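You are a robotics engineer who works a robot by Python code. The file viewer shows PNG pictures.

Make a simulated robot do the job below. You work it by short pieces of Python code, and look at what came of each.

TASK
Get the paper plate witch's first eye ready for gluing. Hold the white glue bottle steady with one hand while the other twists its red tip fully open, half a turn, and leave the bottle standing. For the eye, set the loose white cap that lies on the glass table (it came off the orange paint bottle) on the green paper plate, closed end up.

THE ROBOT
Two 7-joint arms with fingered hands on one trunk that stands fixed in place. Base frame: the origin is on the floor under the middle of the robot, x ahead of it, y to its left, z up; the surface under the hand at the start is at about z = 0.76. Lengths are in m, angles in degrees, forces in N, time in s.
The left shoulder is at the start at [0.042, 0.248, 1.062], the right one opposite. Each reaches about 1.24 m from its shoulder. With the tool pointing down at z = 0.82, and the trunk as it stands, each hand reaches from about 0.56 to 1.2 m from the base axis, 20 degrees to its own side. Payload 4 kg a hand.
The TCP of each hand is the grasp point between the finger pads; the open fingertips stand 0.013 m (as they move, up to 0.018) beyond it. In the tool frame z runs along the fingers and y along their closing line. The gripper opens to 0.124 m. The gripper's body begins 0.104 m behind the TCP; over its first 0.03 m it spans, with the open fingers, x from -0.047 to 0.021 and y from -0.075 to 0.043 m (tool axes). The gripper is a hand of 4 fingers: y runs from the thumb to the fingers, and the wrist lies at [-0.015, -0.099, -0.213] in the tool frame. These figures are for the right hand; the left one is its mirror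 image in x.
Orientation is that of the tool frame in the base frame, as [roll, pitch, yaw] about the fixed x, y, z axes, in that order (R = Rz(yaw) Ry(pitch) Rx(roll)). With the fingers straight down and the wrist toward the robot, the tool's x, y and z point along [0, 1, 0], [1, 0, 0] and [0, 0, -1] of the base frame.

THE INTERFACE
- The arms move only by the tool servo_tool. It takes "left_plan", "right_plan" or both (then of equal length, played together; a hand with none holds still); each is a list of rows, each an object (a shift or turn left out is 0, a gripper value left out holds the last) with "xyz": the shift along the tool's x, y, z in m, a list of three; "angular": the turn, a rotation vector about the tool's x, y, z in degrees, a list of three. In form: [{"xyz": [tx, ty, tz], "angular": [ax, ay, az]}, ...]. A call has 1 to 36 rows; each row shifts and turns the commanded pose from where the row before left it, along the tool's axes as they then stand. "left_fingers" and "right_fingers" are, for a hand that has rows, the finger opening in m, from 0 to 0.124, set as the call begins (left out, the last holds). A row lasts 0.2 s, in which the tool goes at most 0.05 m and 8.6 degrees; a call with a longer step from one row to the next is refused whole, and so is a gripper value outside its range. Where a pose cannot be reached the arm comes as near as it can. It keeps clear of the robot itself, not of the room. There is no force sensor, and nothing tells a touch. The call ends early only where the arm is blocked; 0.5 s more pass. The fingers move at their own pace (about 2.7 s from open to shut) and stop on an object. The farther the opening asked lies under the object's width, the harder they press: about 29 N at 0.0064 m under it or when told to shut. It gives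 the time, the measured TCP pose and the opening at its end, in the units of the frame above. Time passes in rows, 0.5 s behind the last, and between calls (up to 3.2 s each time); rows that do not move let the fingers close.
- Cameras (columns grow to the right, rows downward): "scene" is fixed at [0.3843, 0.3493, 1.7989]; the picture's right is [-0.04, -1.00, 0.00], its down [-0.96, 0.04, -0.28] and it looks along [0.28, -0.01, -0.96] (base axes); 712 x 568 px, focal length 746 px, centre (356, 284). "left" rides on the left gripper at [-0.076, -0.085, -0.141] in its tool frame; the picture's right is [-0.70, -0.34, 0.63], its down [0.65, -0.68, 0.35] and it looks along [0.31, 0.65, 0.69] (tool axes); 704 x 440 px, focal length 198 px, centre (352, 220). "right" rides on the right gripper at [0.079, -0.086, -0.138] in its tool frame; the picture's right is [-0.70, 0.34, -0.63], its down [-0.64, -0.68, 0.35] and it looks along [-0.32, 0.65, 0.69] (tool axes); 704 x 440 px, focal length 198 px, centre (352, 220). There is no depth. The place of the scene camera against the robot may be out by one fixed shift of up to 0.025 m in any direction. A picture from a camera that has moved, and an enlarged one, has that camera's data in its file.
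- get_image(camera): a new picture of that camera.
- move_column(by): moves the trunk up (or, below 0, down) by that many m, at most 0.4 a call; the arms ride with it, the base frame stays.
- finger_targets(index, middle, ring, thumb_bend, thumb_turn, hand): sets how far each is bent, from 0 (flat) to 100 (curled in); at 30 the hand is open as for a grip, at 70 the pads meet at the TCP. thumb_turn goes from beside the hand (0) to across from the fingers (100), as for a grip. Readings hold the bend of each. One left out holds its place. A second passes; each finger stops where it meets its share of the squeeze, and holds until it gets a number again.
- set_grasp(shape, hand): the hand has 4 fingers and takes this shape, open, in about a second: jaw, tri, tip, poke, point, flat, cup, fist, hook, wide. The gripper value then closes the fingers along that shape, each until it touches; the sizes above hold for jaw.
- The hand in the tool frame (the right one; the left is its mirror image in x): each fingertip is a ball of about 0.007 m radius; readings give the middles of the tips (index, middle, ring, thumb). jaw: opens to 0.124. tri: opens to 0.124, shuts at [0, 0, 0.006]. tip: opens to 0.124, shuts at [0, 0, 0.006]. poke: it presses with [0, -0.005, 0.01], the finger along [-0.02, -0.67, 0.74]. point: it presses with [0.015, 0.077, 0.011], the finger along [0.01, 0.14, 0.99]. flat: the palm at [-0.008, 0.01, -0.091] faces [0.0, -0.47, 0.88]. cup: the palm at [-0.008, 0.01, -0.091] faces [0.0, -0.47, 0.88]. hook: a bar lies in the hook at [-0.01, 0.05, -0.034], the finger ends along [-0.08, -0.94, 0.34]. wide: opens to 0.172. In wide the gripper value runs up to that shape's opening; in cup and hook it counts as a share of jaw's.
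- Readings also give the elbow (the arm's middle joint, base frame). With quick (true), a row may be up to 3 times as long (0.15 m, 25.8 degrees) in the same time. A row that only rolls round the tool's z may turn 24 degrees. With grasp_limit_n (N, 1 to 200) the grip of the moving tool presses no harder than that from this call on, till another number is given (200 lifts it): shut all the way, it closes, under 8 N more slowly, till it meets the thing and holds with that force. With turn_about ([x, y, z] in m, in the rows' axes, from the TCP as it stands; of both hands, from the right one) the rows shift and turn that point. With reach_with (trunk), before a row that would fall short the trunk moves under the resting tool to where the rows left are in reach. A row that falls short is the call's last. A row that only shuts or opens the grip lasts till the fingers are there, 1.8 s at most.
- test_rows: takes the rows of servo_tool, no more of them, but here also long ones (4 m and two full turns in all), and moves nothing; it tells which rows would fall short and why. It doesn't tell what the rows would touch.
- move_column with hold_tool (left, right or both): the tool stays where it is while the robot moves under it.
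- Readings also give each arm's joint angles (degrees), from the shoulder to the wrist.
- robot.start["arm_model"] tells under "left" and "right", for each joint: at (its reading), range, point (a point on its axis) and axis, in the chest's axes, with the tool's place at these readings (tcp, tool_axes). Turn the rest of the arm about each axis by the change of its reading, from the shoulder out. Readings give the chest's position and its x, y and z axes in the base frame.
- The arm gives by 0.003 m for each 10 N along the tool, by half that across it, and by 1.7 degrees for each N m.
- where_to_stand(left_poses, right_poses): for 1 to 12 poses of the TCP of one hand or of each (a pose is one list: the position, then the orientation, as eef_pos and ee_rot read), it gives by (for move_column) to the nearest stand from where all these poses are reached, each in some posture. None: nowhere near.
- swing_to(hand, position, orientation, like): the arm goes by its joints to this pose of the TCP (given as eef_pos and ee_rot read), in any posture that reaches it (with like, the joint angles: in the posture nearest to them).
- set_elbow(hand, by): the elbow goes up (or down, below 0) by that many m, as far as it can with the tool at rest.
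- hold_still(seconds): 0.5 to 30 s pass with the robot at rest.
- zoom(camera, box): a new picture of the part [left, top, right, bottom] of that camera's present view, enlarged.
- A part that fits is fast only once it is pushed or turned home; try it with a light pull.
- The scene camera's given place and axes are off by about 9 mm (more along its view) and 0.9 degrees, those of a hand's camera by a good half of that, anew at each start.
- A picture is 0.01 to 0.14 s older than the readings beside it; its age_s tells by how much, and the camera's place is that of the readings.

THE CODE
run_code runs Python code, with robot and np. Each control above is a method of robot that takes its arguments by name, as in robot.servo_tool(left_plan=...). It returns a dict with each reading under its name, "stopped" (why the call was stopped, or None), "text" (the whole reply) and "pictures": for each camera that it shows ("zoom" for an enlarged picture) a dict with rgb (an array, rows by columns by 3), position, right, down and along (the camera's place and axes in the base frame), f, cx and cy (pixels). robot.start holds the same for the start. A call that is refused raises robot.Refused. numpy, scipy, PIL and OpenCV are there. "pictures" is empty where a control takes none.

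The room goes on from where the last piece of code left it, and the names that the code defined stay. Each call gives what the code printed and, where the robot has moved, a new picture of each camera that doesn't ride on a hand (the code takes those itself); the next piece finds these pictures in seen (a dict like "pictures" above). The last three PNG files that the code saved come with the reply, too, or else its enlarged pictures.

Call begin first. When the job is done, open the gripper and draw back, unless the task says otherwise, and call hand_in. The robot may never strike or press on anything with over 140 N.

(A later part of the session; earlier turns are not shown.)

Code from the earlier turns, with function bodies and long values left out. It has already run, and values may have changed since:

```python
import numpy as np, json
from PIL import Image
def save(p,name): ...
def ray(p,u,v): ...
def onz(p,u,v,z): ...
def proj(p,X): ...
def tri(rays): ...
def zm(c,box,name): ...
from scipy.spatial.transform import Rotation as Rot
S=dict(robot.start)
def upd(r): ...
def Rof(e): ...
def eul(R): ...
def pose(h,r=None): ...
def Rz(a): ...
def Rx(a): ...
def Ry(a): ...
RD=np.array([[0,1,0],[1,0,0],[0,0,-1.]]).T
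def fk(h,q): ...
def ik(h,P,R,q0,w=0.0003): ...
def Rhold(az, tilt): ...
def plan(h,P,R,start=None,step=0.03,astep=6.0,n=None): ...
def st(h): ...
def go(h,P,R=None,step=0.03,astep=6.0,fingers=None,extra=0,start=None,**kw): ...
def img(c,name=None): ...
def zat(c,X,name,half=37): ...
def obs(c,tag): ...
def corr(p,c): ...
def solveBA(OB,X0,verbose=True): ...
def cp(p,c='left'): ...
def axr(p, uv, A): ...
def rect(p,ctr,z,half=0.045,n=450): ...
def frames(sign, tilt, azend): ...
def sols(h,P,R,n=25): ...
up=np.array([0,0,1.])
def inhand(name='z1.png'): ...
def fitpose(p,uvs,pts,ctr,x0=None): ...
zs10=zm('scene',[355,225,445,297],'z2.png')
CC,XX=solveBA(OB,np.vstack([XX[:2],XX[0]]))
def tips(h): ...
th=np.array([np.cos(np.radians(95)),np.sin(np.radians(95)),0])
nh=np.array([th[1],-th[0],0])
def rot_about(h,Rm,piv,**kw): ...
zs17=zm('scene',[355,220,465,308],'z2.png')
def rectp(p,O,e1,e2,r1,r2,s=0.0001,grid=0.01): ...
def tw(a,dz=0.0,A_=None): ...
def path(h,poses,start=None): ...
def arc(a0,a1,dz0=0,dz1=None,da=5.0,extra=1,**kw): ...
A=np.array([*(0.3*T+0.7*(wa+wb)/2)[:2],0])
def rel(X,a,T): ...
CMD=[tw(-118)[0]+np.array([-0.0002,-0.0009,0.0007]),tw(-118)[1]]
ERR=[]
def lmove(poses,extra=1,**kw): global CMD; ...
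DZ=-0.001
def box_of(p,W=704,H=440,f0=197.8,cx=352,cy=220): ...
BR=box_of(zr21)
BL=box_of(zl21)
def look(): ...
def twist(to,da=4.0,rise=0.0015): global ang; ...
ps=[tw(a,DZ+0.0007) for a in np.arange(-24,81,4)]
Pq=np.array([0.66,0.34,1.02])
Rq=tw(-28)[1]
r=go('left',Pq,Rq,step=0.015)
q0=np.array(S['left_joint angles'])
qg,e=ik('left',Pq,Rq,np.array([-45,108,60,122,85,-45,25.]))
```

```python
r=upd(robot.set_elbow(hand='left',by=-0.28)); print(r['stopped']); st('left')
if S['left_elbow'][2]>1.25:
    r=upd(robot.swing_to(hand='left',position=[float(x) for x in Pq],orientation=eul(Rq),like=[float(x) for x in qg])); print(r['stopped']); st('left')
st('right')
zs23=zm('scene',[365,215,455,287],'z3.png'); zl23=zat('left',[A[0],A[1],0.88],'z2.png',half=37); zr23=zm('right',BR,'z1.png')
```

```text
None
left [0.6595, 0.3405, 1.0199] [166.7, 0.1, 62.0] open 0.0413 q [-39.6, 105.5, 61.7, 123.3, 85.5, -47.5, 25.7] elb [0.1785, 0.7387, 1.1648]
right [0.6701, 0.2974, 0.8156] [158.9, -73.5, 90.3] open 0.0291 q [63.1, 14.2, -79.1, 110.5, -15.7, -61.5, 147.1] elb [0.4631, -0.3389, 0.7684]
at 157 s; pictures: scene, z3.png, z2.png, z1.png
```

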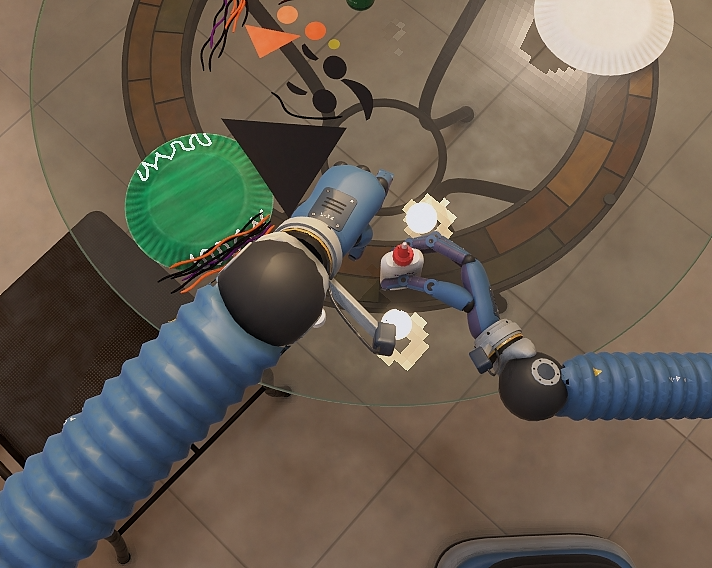

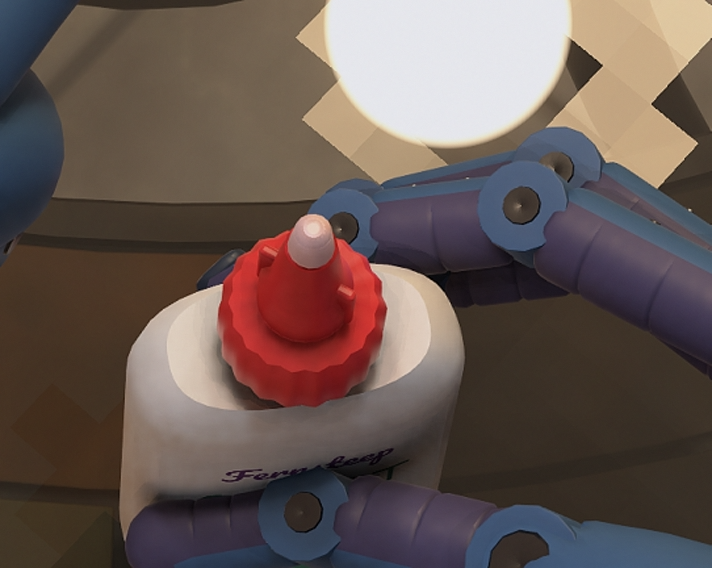

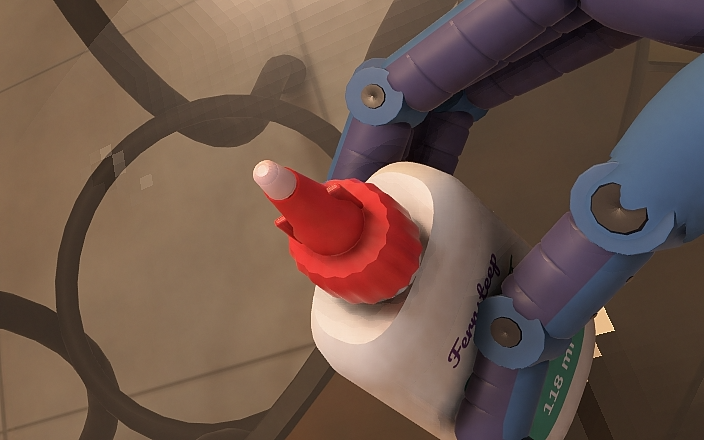

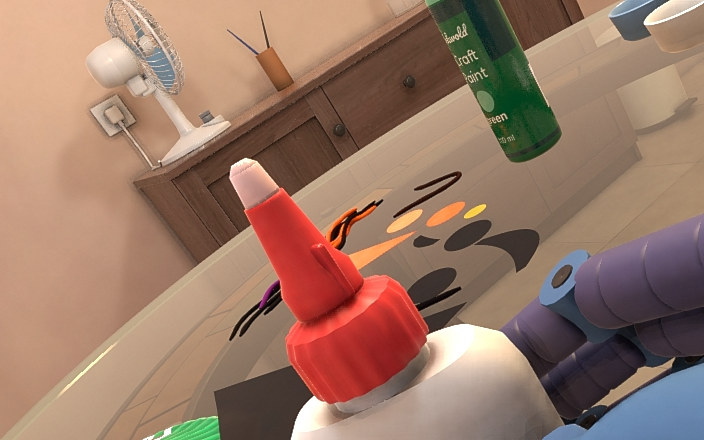

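```python
def az(v): return float(np.degrees(np.arctan2(v[1],v[0])))
ps_=cp(zs23,'scene')
print('wings scene',az(onz(ps_,269,251,0.888)-onz(ps_,346,292,0.888)))
print('wings left',az(onz(cp(zl23),281,221,0.888)-onz(cp(zl23),335,189,0.888)))
print('before (scene zs10)',az(onz(cp(zs10,'scene'),409,184,0.887)-onz(cp(zs10,'scene'),340,243,0.887)))
T2,e=tri([ray(ps_,314,227),ray(cp(zl23),263,170),ray(cp(zr23,'right'),240,163)]); print(T2,e)
print('tip scene then/now',onz(cp(zs17,'scene'),322,163,0.9065),onz(ps_,314,227,0.9075))
ims=[rect(cp(zs10,'scene'),XX[0],0.853),rect(cp(zs17,'scene'),XX[0],0.853),rect(ps_,XX[0],0.853)]
Image.fromarray(np.hstack(ims)).save('r.png')
A1=-28
rows=plan('left',*tw(A1,0.045),n=4)+path('left',[tw(A1)]+[tw(a) for a in np.arange(A1+4,81,4)],start=tw(A1,0.045))
print(len(rows),robot.test_rows(left_plan=rows)['text'])
```

```text
wings scene 58.00373631977005
wings left 57.733909342395094
before (scene zs10) -50.86375340504291
[0.67998451 0.28944041 0.90702915] [0.0004, 0.0002, 0.0007]
tip scene then/now [0.6779819  0.28983395 0.9065    ] [0.67958064 0.28985917 0.9075    ]
32 every row is in reach
left fingertips at the last pose, as now bent (base frame): [[0.683, 0.316, 0.894], [0.666, 0.27, 0.948], [0.65, 0.269, 0.956], [0.674, 0.263, 0.879]]
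at 157 s; pictures: scene, r.png
```

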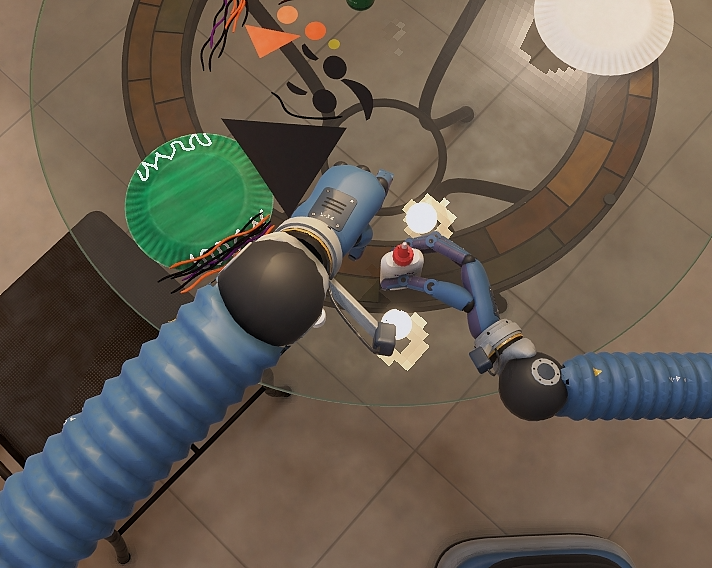

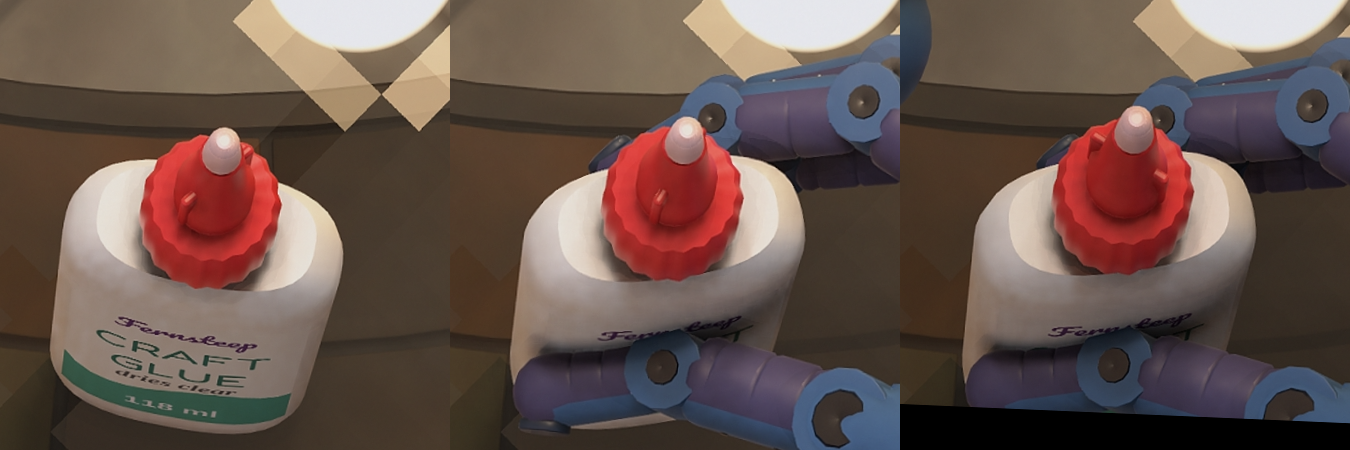

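```python
A=np.array([0.6789,0.2900,0]); ang=-28; DZ=-0.001
r=go('left',*tw(ang,0.045),step=0.015,extra=1)
e=pose('left')[0]-tw(ang,0.045)[0]; CMD=[tw(ang,0.045)[0]+0.5*e,tw(ang,0.045)[1]]
r=lmove([tw(ang,0.045-0.005*i) for i in range(1,10)],extra=2)
print(np.round(np.array(ERR[-1])*1000,1))
r=lmove([tw(ang,0.0)],extra=3,left_fingers=0.025,grasp_limit_n=12)
V6=look()
```

```text
left [0.6794, 0.2904, 0.9392] [166.9, -0.2, 62.1] open 0.0413 q [-45.5, 111.3, 57.6, 124.7, 71.7, -40.6, 38.5] elb [0.2302, 0.7199, 1.1716]
err mm [-0.1 -0.  -0.1] deg [ 0.2 -0.1  0.1] open 0.0413 q [-46.4, 111.8, 52.7, 125.5, 64.5, -36.7, 43.3] | R [0.6702, 0.2973, 0.8153] 0.0286
[-0.1 -0.  -0.1]
err mm [-0.2  0.1  0. ] deg [ 0.1 -0.2  0.1] open 0.0263 q [-46.4, 111.7, 52.7, 125.5, 64.5, -36.7, 43.3] | R [0.6701, 0.2975, 0.8154] 0.0286
at 163 s; pictures: scene, z1.png, z2.png
```

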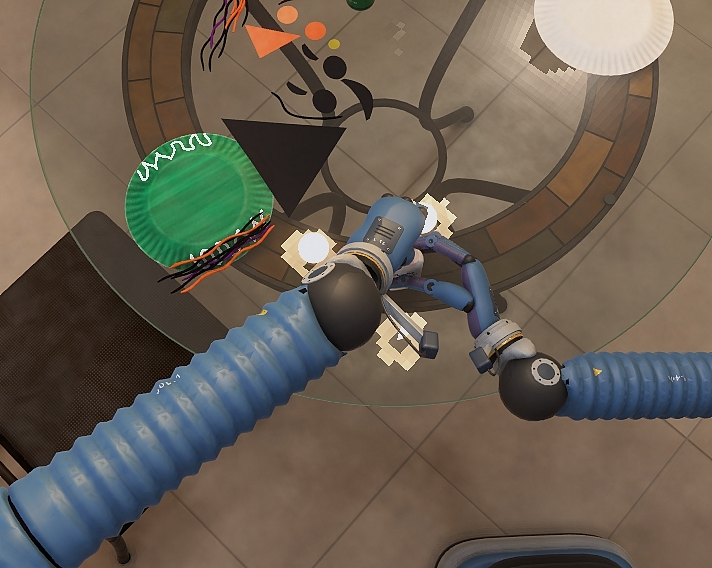

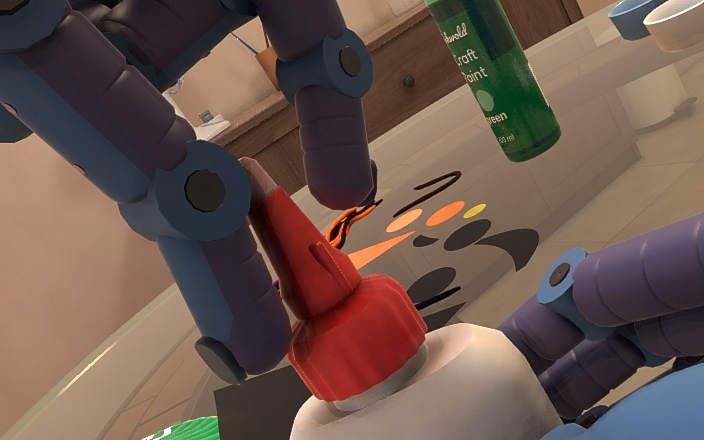

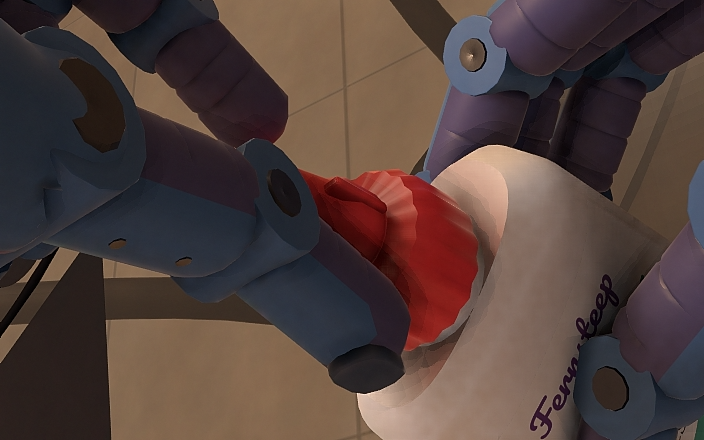

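```python
DZ=-0.001
r=lmove([tw(ang,DZ+0.00075)])
r=upd(robot.servo_tool(left_plan=[{}]*6,left_fingers=0.0,grasp_limit_n=6)); print(S['left_opening'])
r=upd(robot.servo_tool(left_plan=[{}]*4,left_fingers=0.0,grasp_limit_n=12)); print(S['left_opening'])
V7=zm('left',BL,'z0.png'); V7r=zm('right',BR,'z00.png')
twist(2); twist(32); V8=look()
im=Image.open('z0.png'); im.save('z3.png')
```

```text
err mm [-0.1  0.2 -1. ] deg [ 0.2 -0.1  0.1] open 0.0263 q [-46.5, 111.7, 52.7, 125.5, 64.4, -36.6, 43.4] | R [0.6701, 0.2975, 0.8154] 0.0289
0.0095
0.0086
err mm [ 0.7  0.5 -1.1] deg [ 0.  -0.  -0.1] open 0.0082 q [-46.7, 117.8, 53.8, 130.3, 46.6, -61.6, 83.9] | R [0.6701, 0.2973, 0.8154] 0.0294
[-0.0007, 0.0079, 0.0051] [-0.0016, -0.0151, 0.0065]
err mm [-0.1 -0.3 -0.2] deg [-0.   0.2 -0.2] open 0.0081 q [-49.6, 127.8, 56.1, 128.7, 51.2, -86.8, 110.5] | R [0.6703, 0.2973, 0.8158] 0.0294
[-0.0007, 0.0079, 0.0051] [-0.0016, -0.0151, 0.0065]
at 172 s; pictures: scene, z1.png, z2.png, z3.png
```

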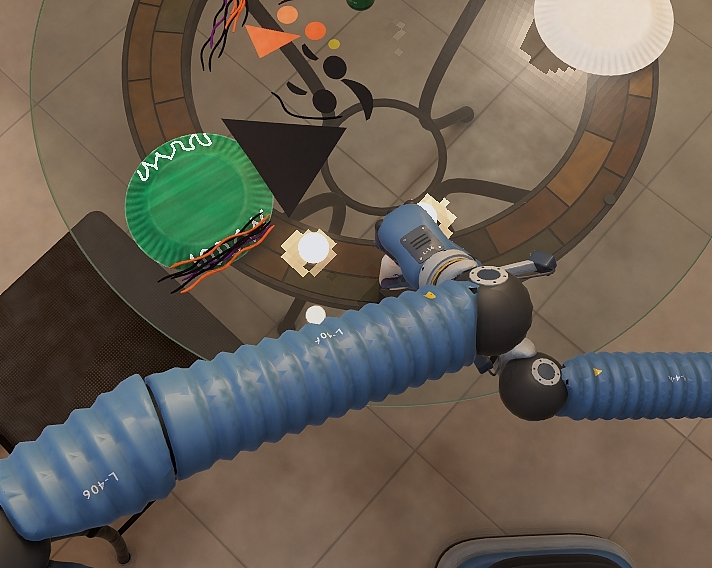

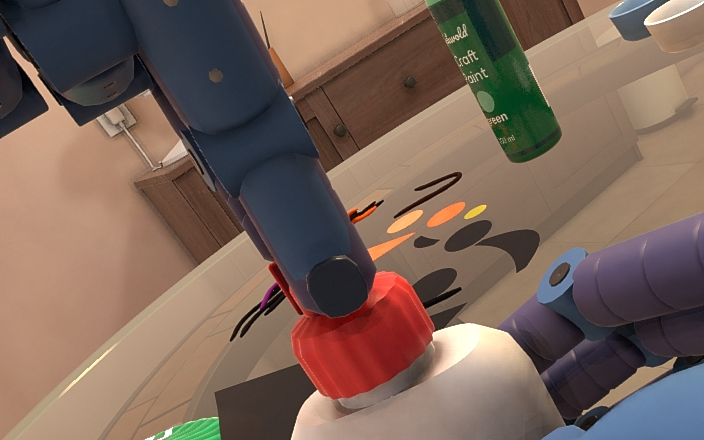

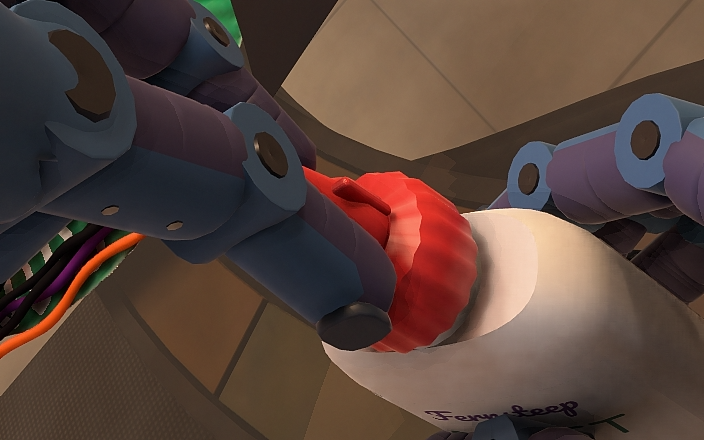

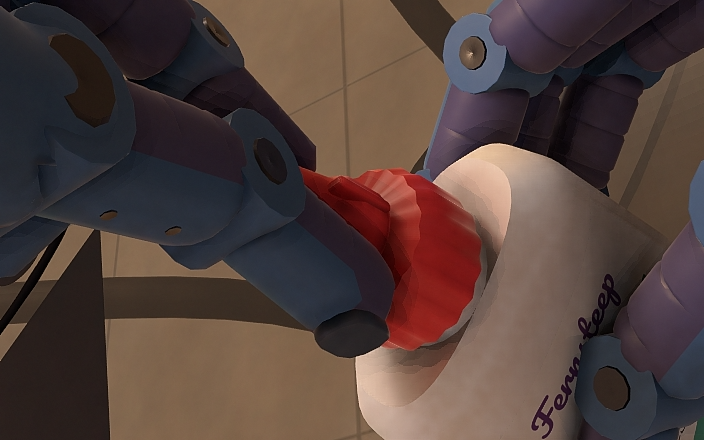

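```python
def crop(p,b): return np.asarray(p['rgb']).astype(np.uint8)[b[1]:b[3],b[0]:b[2]]
seq=[]
for to in (56,63,70):
    twist(to,da=3.0); seq.append(look())
Image.fromarray(np.vstack([np.hstack([crop(s[0],(200,140,560,440)) for s in seq]),np.hstack([crop(s[1],(230,100,590,400)) for s in seq])])).save('r.png')
```

```text
err mm [ 0.7 -0.2 -1.5] deg [-0.1  0.3 -0.2] open 0.0083 q [-49.0, 136.6, 54.4, 122.9, 64.3, -99.7, 129.7] | R [0.6705, 0.2976, 0.8157] 0.0279
[-0.0009, 0.0078, 0.0055] [-0.0035, -0.0146, 0.0071]
err mm [ 0.5 -0.3 -1.6] deg [-0.1  0.2 -0.2] open 0.0084 q [-49.2, 138.8, 53.9, 120.7, 68.8, -102.6, 135.4] | R [0.6704, 0.2975, 0.8157] 0.0279
[-0.0009, 0.0078, 0.0055] [-0.0035, -0.0146, 0.0071]
err mm [ 1.7 -0.2 -0.1] deg [-0.   0.2 -0.4] open 0.0081 q [-49.8, 140.4, 54.3, 118.5, 73.0, -105.7, 140.0] | R [0.6705, 0.2974, 0.8157] 0.0278
[-0.0009, 0.0078, 0.0055] [-0.0035, -0.0146, 0.0071]
at 176 s; pictures: scene, z1.png, z2.png, r.png
```

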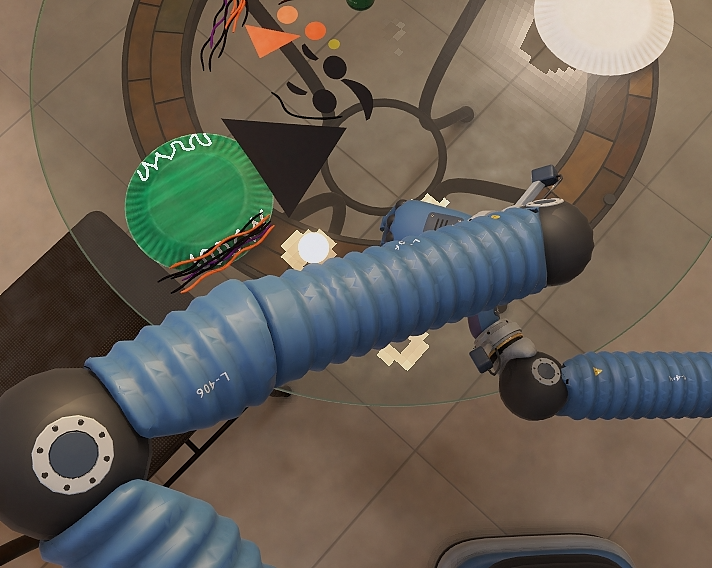

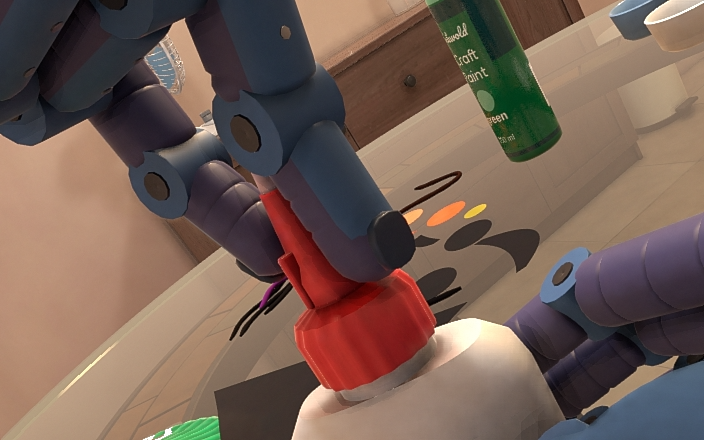

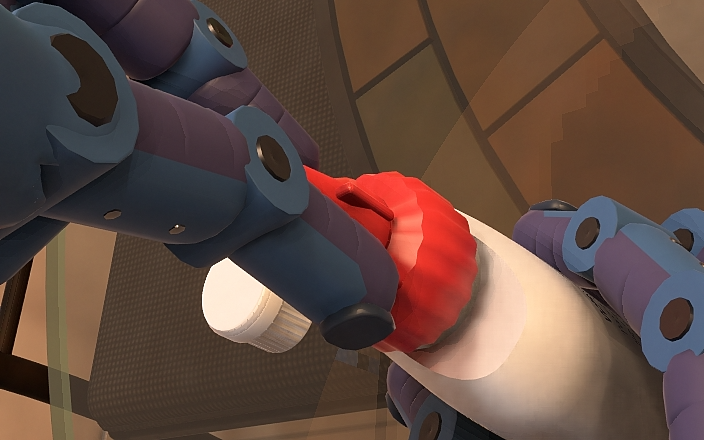

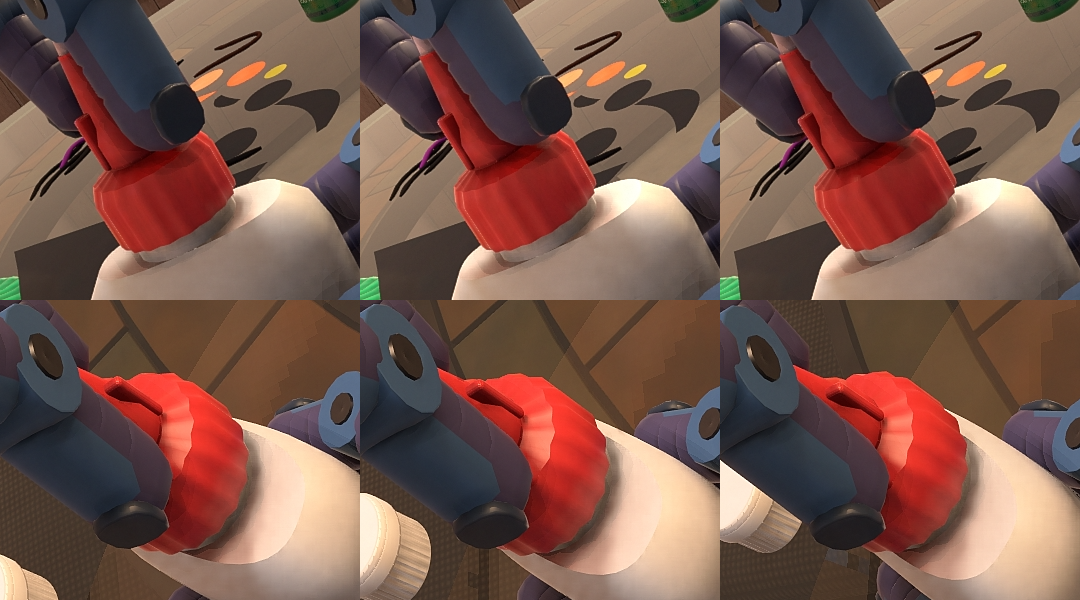

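```python
twist(77,da=2.5,rise=0.0012); seq.append(look())
Image.fromarray(np.vstack([np.hstack([crop(s[0],(200,140,560,440)) for s in seq[1:]]),np.hstack([crop(s[1],(230,100,590,400)) for s in seq[1:]])])).save('r.png')
```

```text
err mm [1.2 0.5 0.4] deg [ 0.   0.1 -0.4] open 0.0084 q [-47.5, 143.1, 51.6, 116.1, 79.1, -106.2, 145.2] | R [0.6703, 0.298, 0.8154] 0.0278
[-0.0009, 0.0078, 0.0055] [-0.0023, -0.0142, 0.0075]
at 176 s; pictures: scene, z1.png, z2.png, r.png
```

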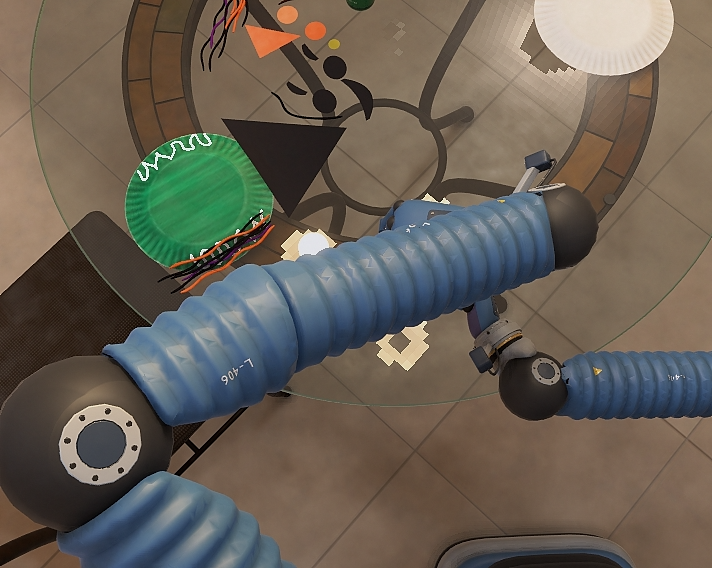

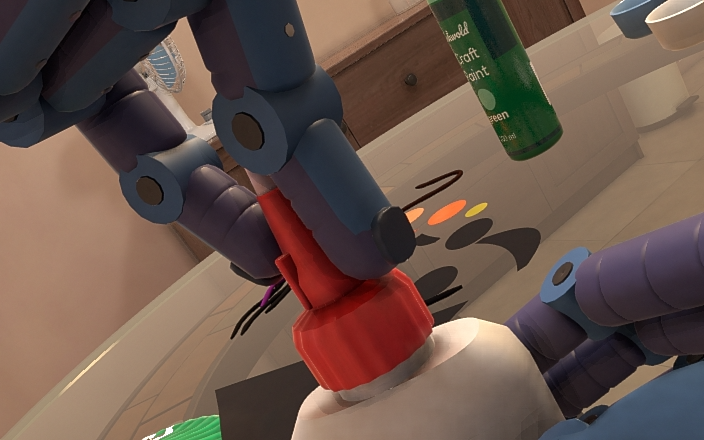

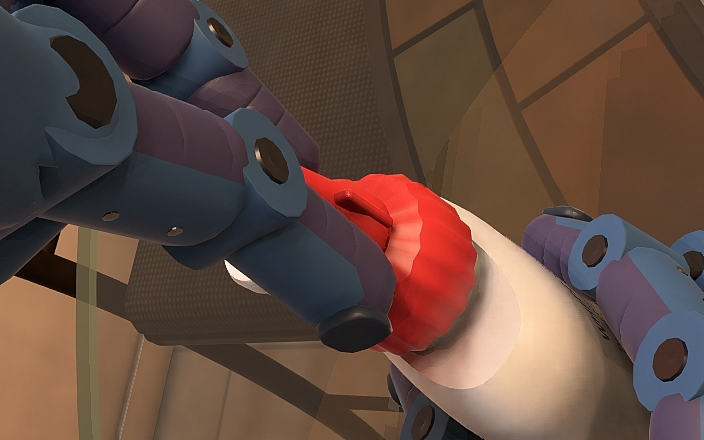

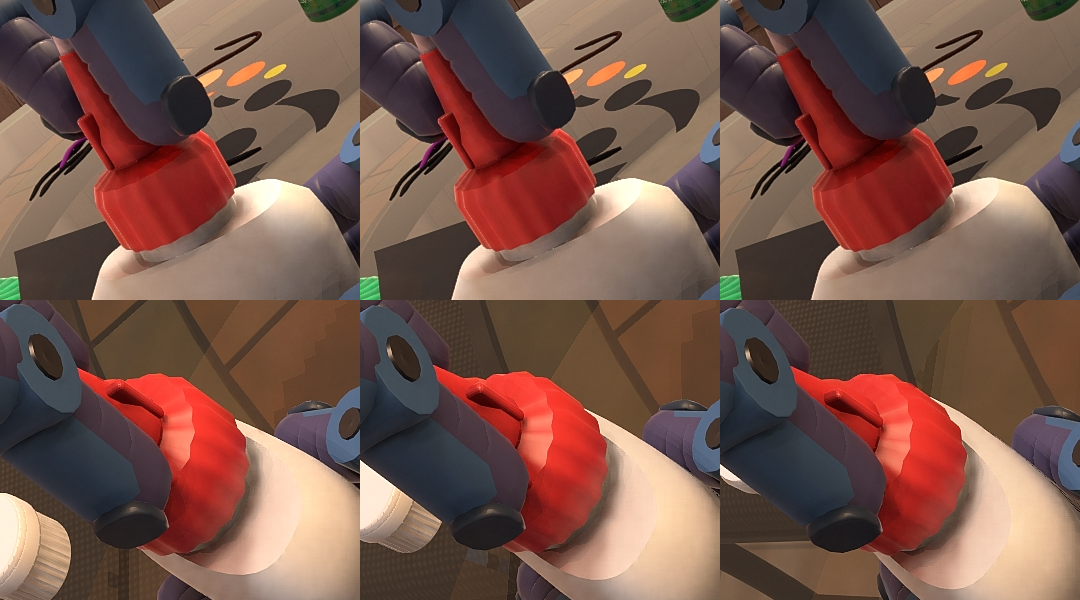

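```python
r=upd(robot.servo_tool(left_plan=[{},{}],left_fingers=0.04)); print(S['left_opening'])
V9=look()
r=lmove([tw(77-3*i,0.0005+0.008*i) for i in range(1,9)])
r=go('left',[0.65,0.36,1.0],Rz(0)@RD,extra=1)
zs24=zm('scene',[365,215,455,287],'z3.png'); zl24=zat('left',[A[0],A[1],0.87],'z2.png',half=37); zr24=zm('right',BR,'z1.png')
```

```text
0.0407
err mm [ 1.3 -1.  -1.8] deg [ 0. -0.  0.] open 0.0407 q [-39.4, 137.4, 51.4, 123.0, 69.0, -96.5, 125.0] | R [0.6702, 0.2975, 0.8154] 0.0286
left [0.6499, 0.3608, 1.0002] [-179.9, 0.0, 89.9] open 0.0407 q [-32.2, 113.0, 52.6, 123.0, 79.0, -65.5, 56.7] elb [0.2084, 0.7156, 1.2234]
at 183 s; pictures: scene, z3.png, z2.png, z1.png
```

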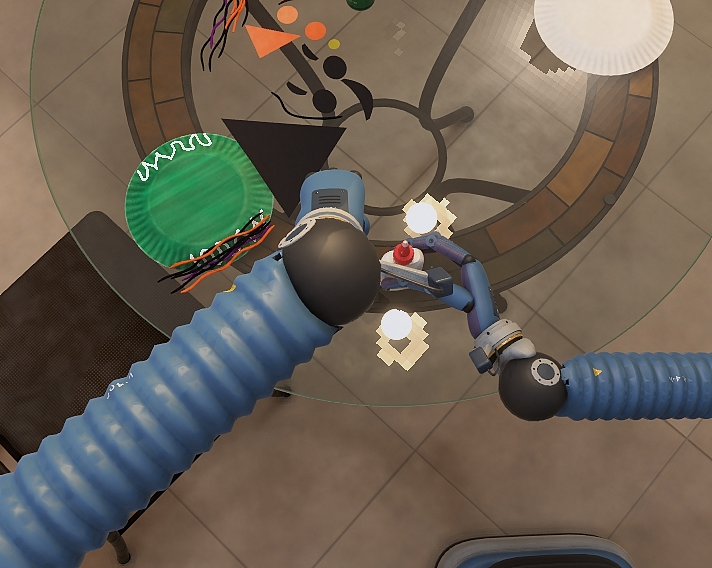

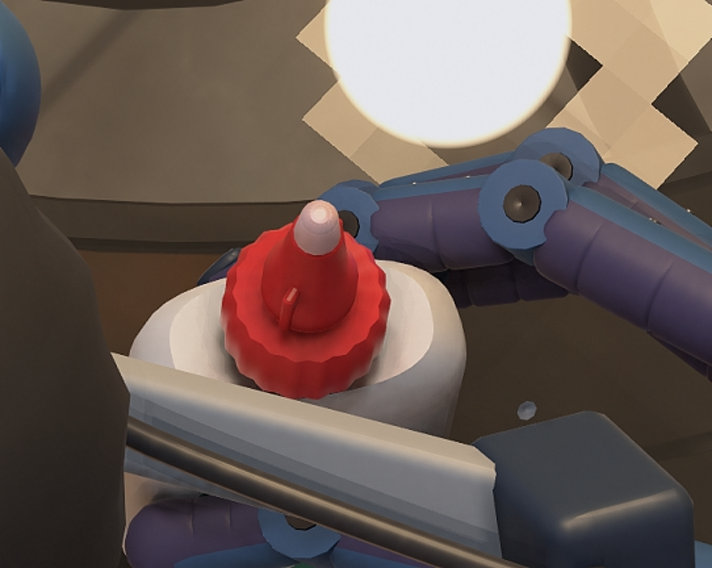

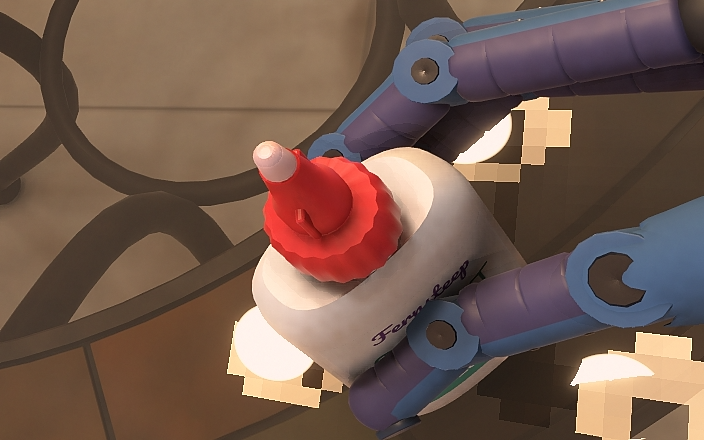

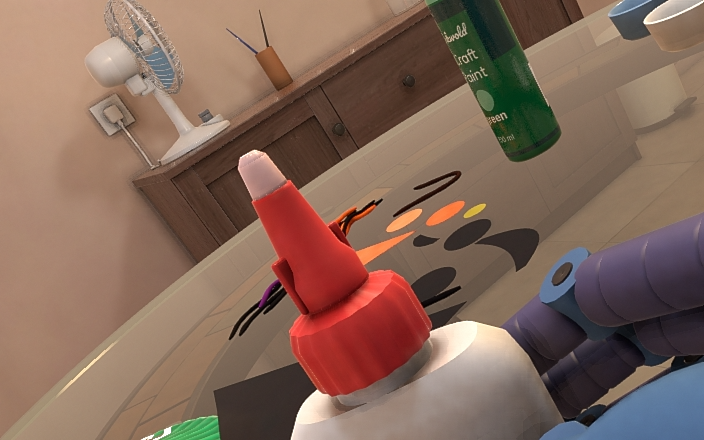

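```python
print('wings',az(onz(cp(zl24),298,153,0.889)-onz(cp(zl24),301,213,0.889)))
r=rot_about('right',Rot.from_rotvec(-th*np.radians(0.8)).as_matrix(),np.array([0.678,0.29,0.76])+0.009*nh,step=0.001,astep=0.5,extra=1)
r=upd(robot.servo_tool(right_plan=[{},{}],right_fingers=0.042)); st('right')
za=zat('left',[A[0],A[1],0.84],'z1.png',half=45)
r=upd(robot.servo_tool(right_plan=[{},{}],right_fingers=0.11)); st('right')
zb2=zat('left',[A[0],A[1],0.84],'z2.png',half=45); pr=img('right')
```

```text
wings -34.44324785290428
right [0.6683, 0.2959, 0.8156] [157.0, -73.8, 92.1] open 0.0285 q [62.8, 14.2, -79.2, 110.5, -16.7, -61.3, 147.6] elb [0.462, -0.3425, 0.7714]
right [0.6685, 0.2958, 0.8151] [157.3, -73.8, 91.8] open 0.0425 q [62.8, 14.2, -79.2, 110.5, -16.7, -61.2, 147.6] elb [0.462, -0.3425, 0.7714]
right [0.6684, 0.2958, 0.8152] [157.3, -73.8, 91.8] open 0.109 q [62.8, 14.2, -79.2, 110.5, -16.7, -61.2, 147.6] elb [0.462, -0.3425, 0.7714]
at 187 s; pictures: scene, z1.png, z2.png, right.png
```

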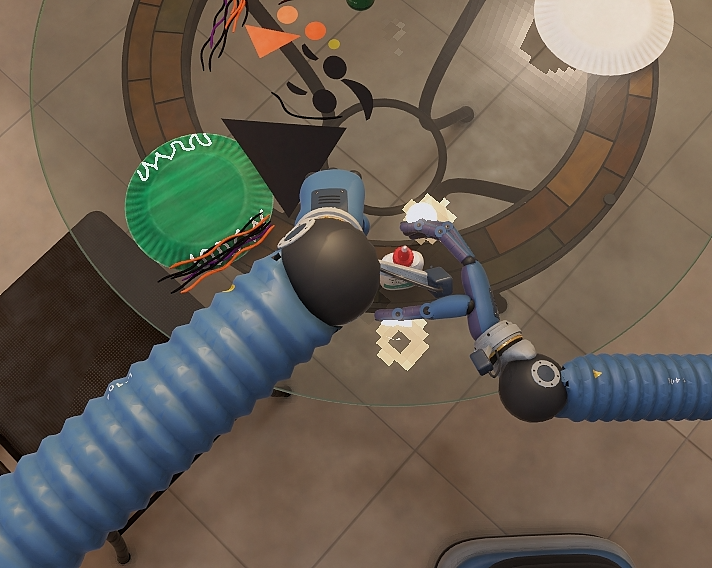

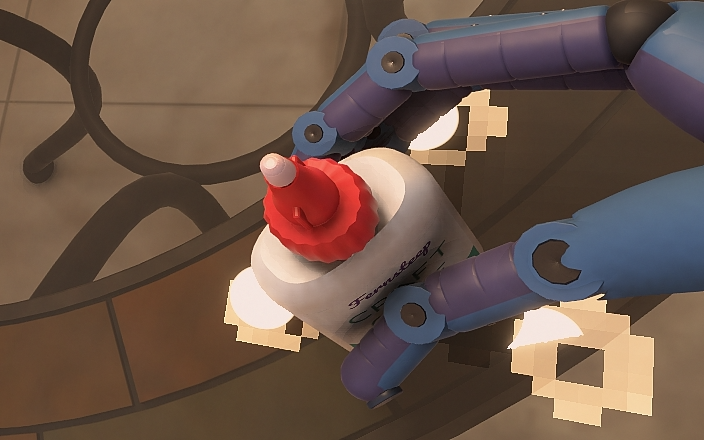

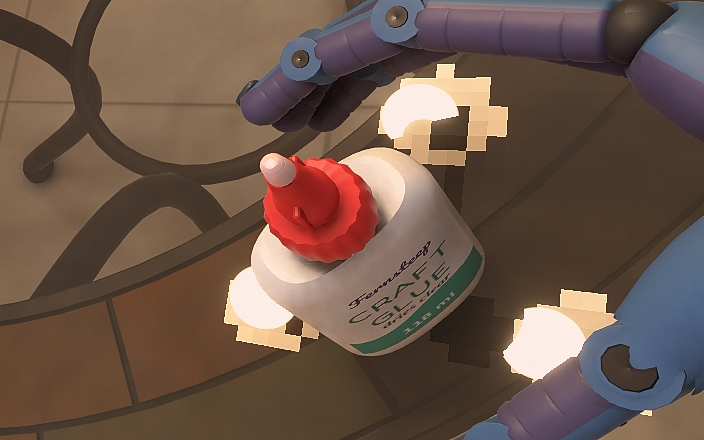

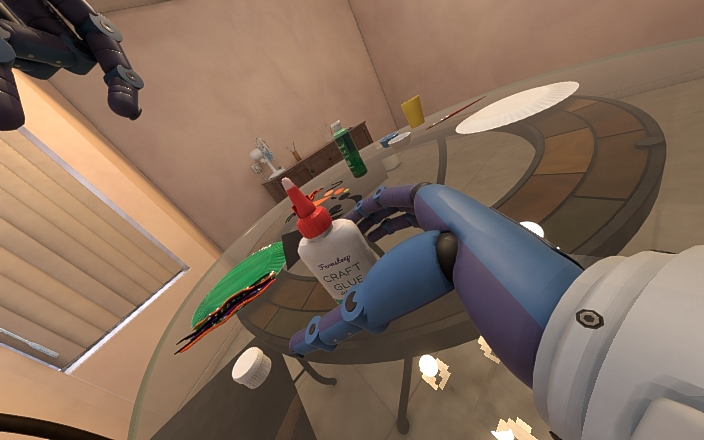

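```python
P,R=pose('right'); bk=-np.array([np.cos(np.radians(84)),np.sin(np.radians(84)),0])
r=go('right',P+0.10*bk+0.025*up,R,step=0.01)
r=go('right',[0.62,0.10,0.92],Rhold(80,22),step=0.02,extra=1)
zr25=zat('right',[A[0],A[1],0.86],'z1.png',half=40)
zl25=zat('left',[A[0],A[1],0.86],'z2.png',half=37)
zc25=zat('left',[0.623,0.41,0.775],'z3.png',half=37)
```

```text
right [0.6587, 0.1994, 0.8404] [157.3, -73.8, 91.8] open 0.109 q [63.5, 25.1, -77.2, 120.7, -12.9, -60.8, 146.8] elb [0.443, -0.4367, 0.7872]
right [0.6198, 0.1002, 0.92] [179.4, -67.8, 80.5] open 0.109 q [75.7, 40.1, -75.3, 132.0, 16.8, -54.8, 138.3] elb [0.431, -0.5556, 0.9072]
at 192 s; pictures: scene, z1.png, z2.png, z3.png
```

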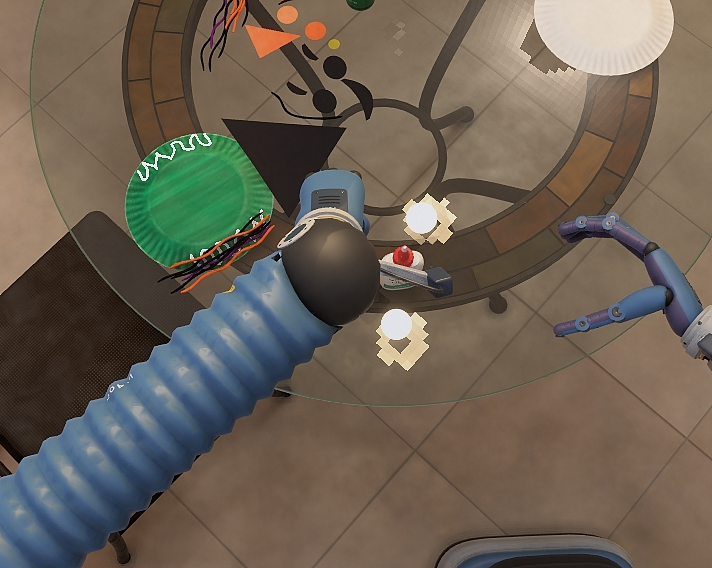

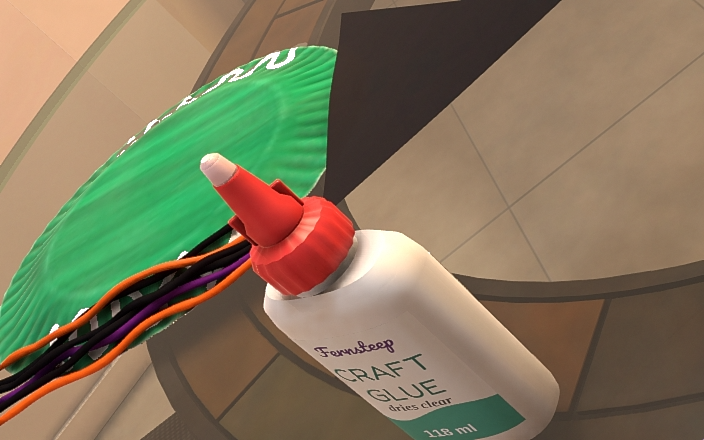

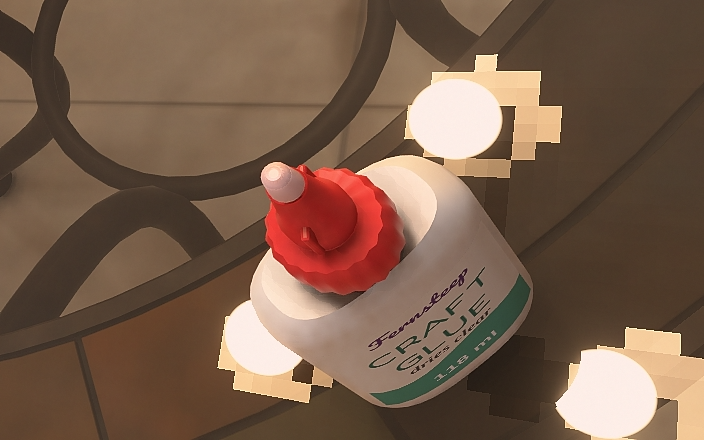

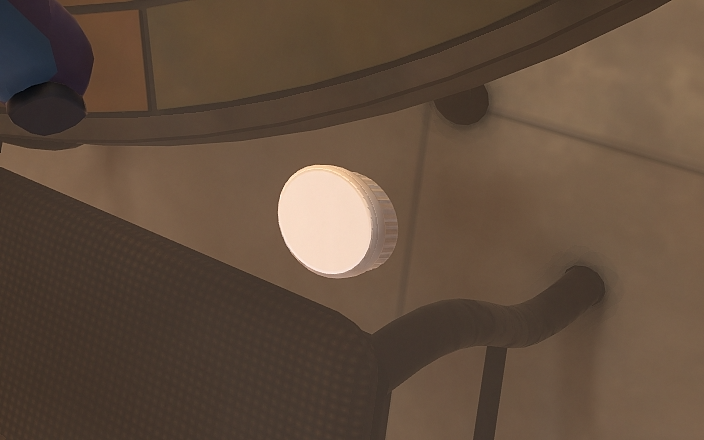

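```python
r=upd(robot.set_grasp(shape='tri',hand='left'))
r=go('left',[0.72,0.60,0.93],Rz(0)@RD,fingers=0.06,extra=1)
PC=np.array([0.81,0.572,0.762])
pa=zat('left',PC,'z1.png',half=75)
r=go('left',[0.86,0.68,0.90],Rz(-55)@RD,extra=1)
pb=zat('left',PC,'z2.png',half=90)
```

```text
left [0.7222, 0.599, 0.9314] [-179.9, 0.0, 90.0] open 0.0595 q [-36.2, 102.5, 48.2, 101.9, 84.0, -56.2, 25.5] elb [0.1557, 0.7509, 1.1382]
left [0.858, 0.6799, 0.8989] [-179.9, -0.1, 34.8] open 0.0595 q [-60.7, 122.6, 59.4, 53.4, 140.9, -70.2, -70.2] elb [0.3373, 0.6681, 1.1457]
at 198 s; pictures: scene, z1.png, z2.png
```

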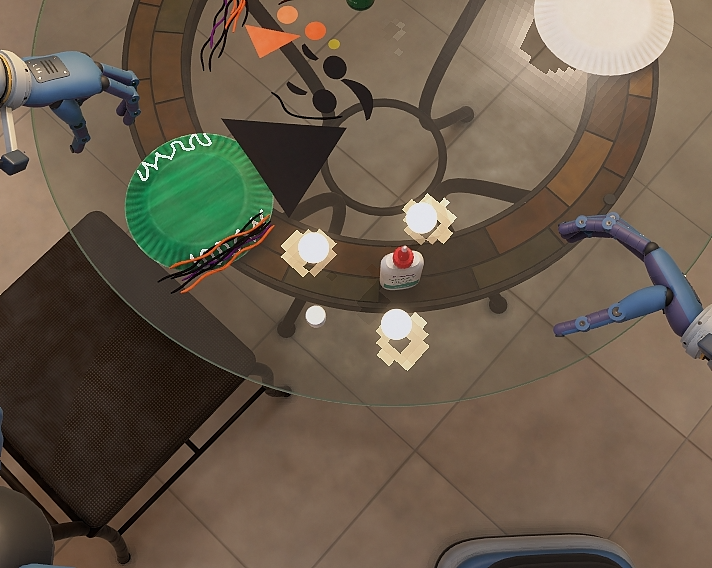

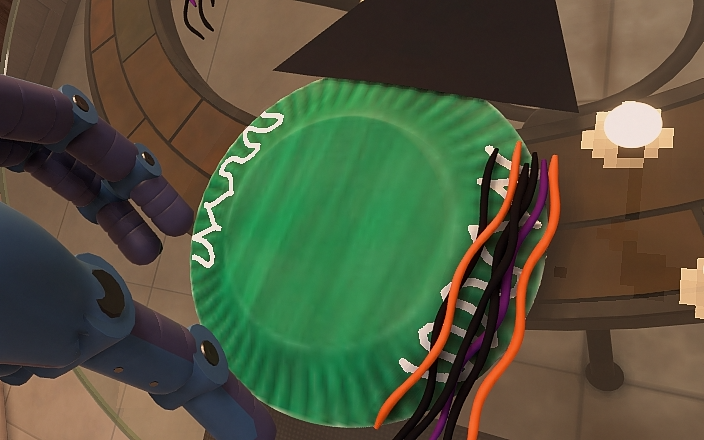

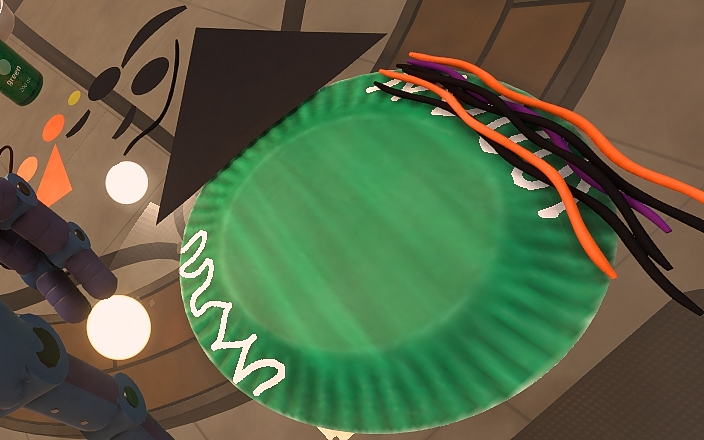

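```python
pc_=zm('scene',[110,120,310,280],'z0.png')
from scipy.ndimage import gaussian_filter as gf
def feat(p,z):
    im=rect(p,PC,z,half=0.11,n=440).astype(float); g=im[...,1]/(im.sum(-1)+1)*0+np.log(im[...,1]+1)
    return gf(g,1.5)-gf(g,8),im
yy,xx=np.mgrid[:440,:440]; 
for z in np.arange(0.754,0.784,0.002):
    fa,_=feat(cp(pa),z); fb,_=feat(cp(pb),z); fc,_=feat(cp(pc_,'scene'),z)
    m=np.hypot(yy-220,xx-220)<115
    print(round(z,3),[round(np.corrcoef(u[m],v[m])[0,1],2) for u,v in((fa,fb),(fa,fc),(fb,fc))])
Image.fromarray(np.hstack([rect(p,PC,0.761,half=0.11,n=440) for p in (cp(pa),cp(pb),cp(pc_,'scene'))])).save('r.png')
zs26=zm('scene',[355,225,445,297],'z1.png')
Image.fromarray(np.hstack([rect(cp(zs10,'scene'),XX[0],0.887,half=0.035,n=600),rect(cp(zs26,'scene'),XX[0],0.889,half=0.035,n=600)])).save('r2.png')
```

```text
0.754 [np.float64(-0.02), np.float64(0.3), np.float64(-0.11)]
0.756 [np.float64(-0.09), np.float64(0.33), np.float64(-0.19)]
0.758 [np.float64(-0.17), np.float64(0.38), np.float64(-0.26)]
0.76 [np.float64(-0.27), np.float64(0.44), np.float64(-0.29)]
0.762 [np.float64(-0.36), np.float64(0.52), np.float64(-0.22)]
0.764 [np.float64(-0.37), np.float64(0.61), np.float64(-0.05)]
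0.766 [np.float64(-0.23), np.float64(0.69), np.float64(0.24)]
0.768 [np.float64(0.11), np.float64(0.77), np.float64(0.58)]
0.77 [np.float64(0.55), np.float64(0.84), np.float64(0.88)]
0.772 [np.float64(0.92), np.float64(0.9), np.float64(0.99)]
0.774 [np.float64(0.95), np.float64(0.93), np.float64(0.82)]
0.776 [np.float64(0.63), np.float64(0.95), np.float64(0.51)]
0.778 [np.float64(0.18), np.float64(0.94), np.float64(0.18)]
0.78 [np.float64(-0.18), np.float64(0.91), np.float64(-0.07)]
0.782 [np.float64(-0.37), np.float64(0.85), np.float64(-0.2)]
0.784 [np.float64(-0.38), np.float64(0.78), np.float64(-0.23)]
at 198 s; pictures: r.png, z1.png, r2.png
```

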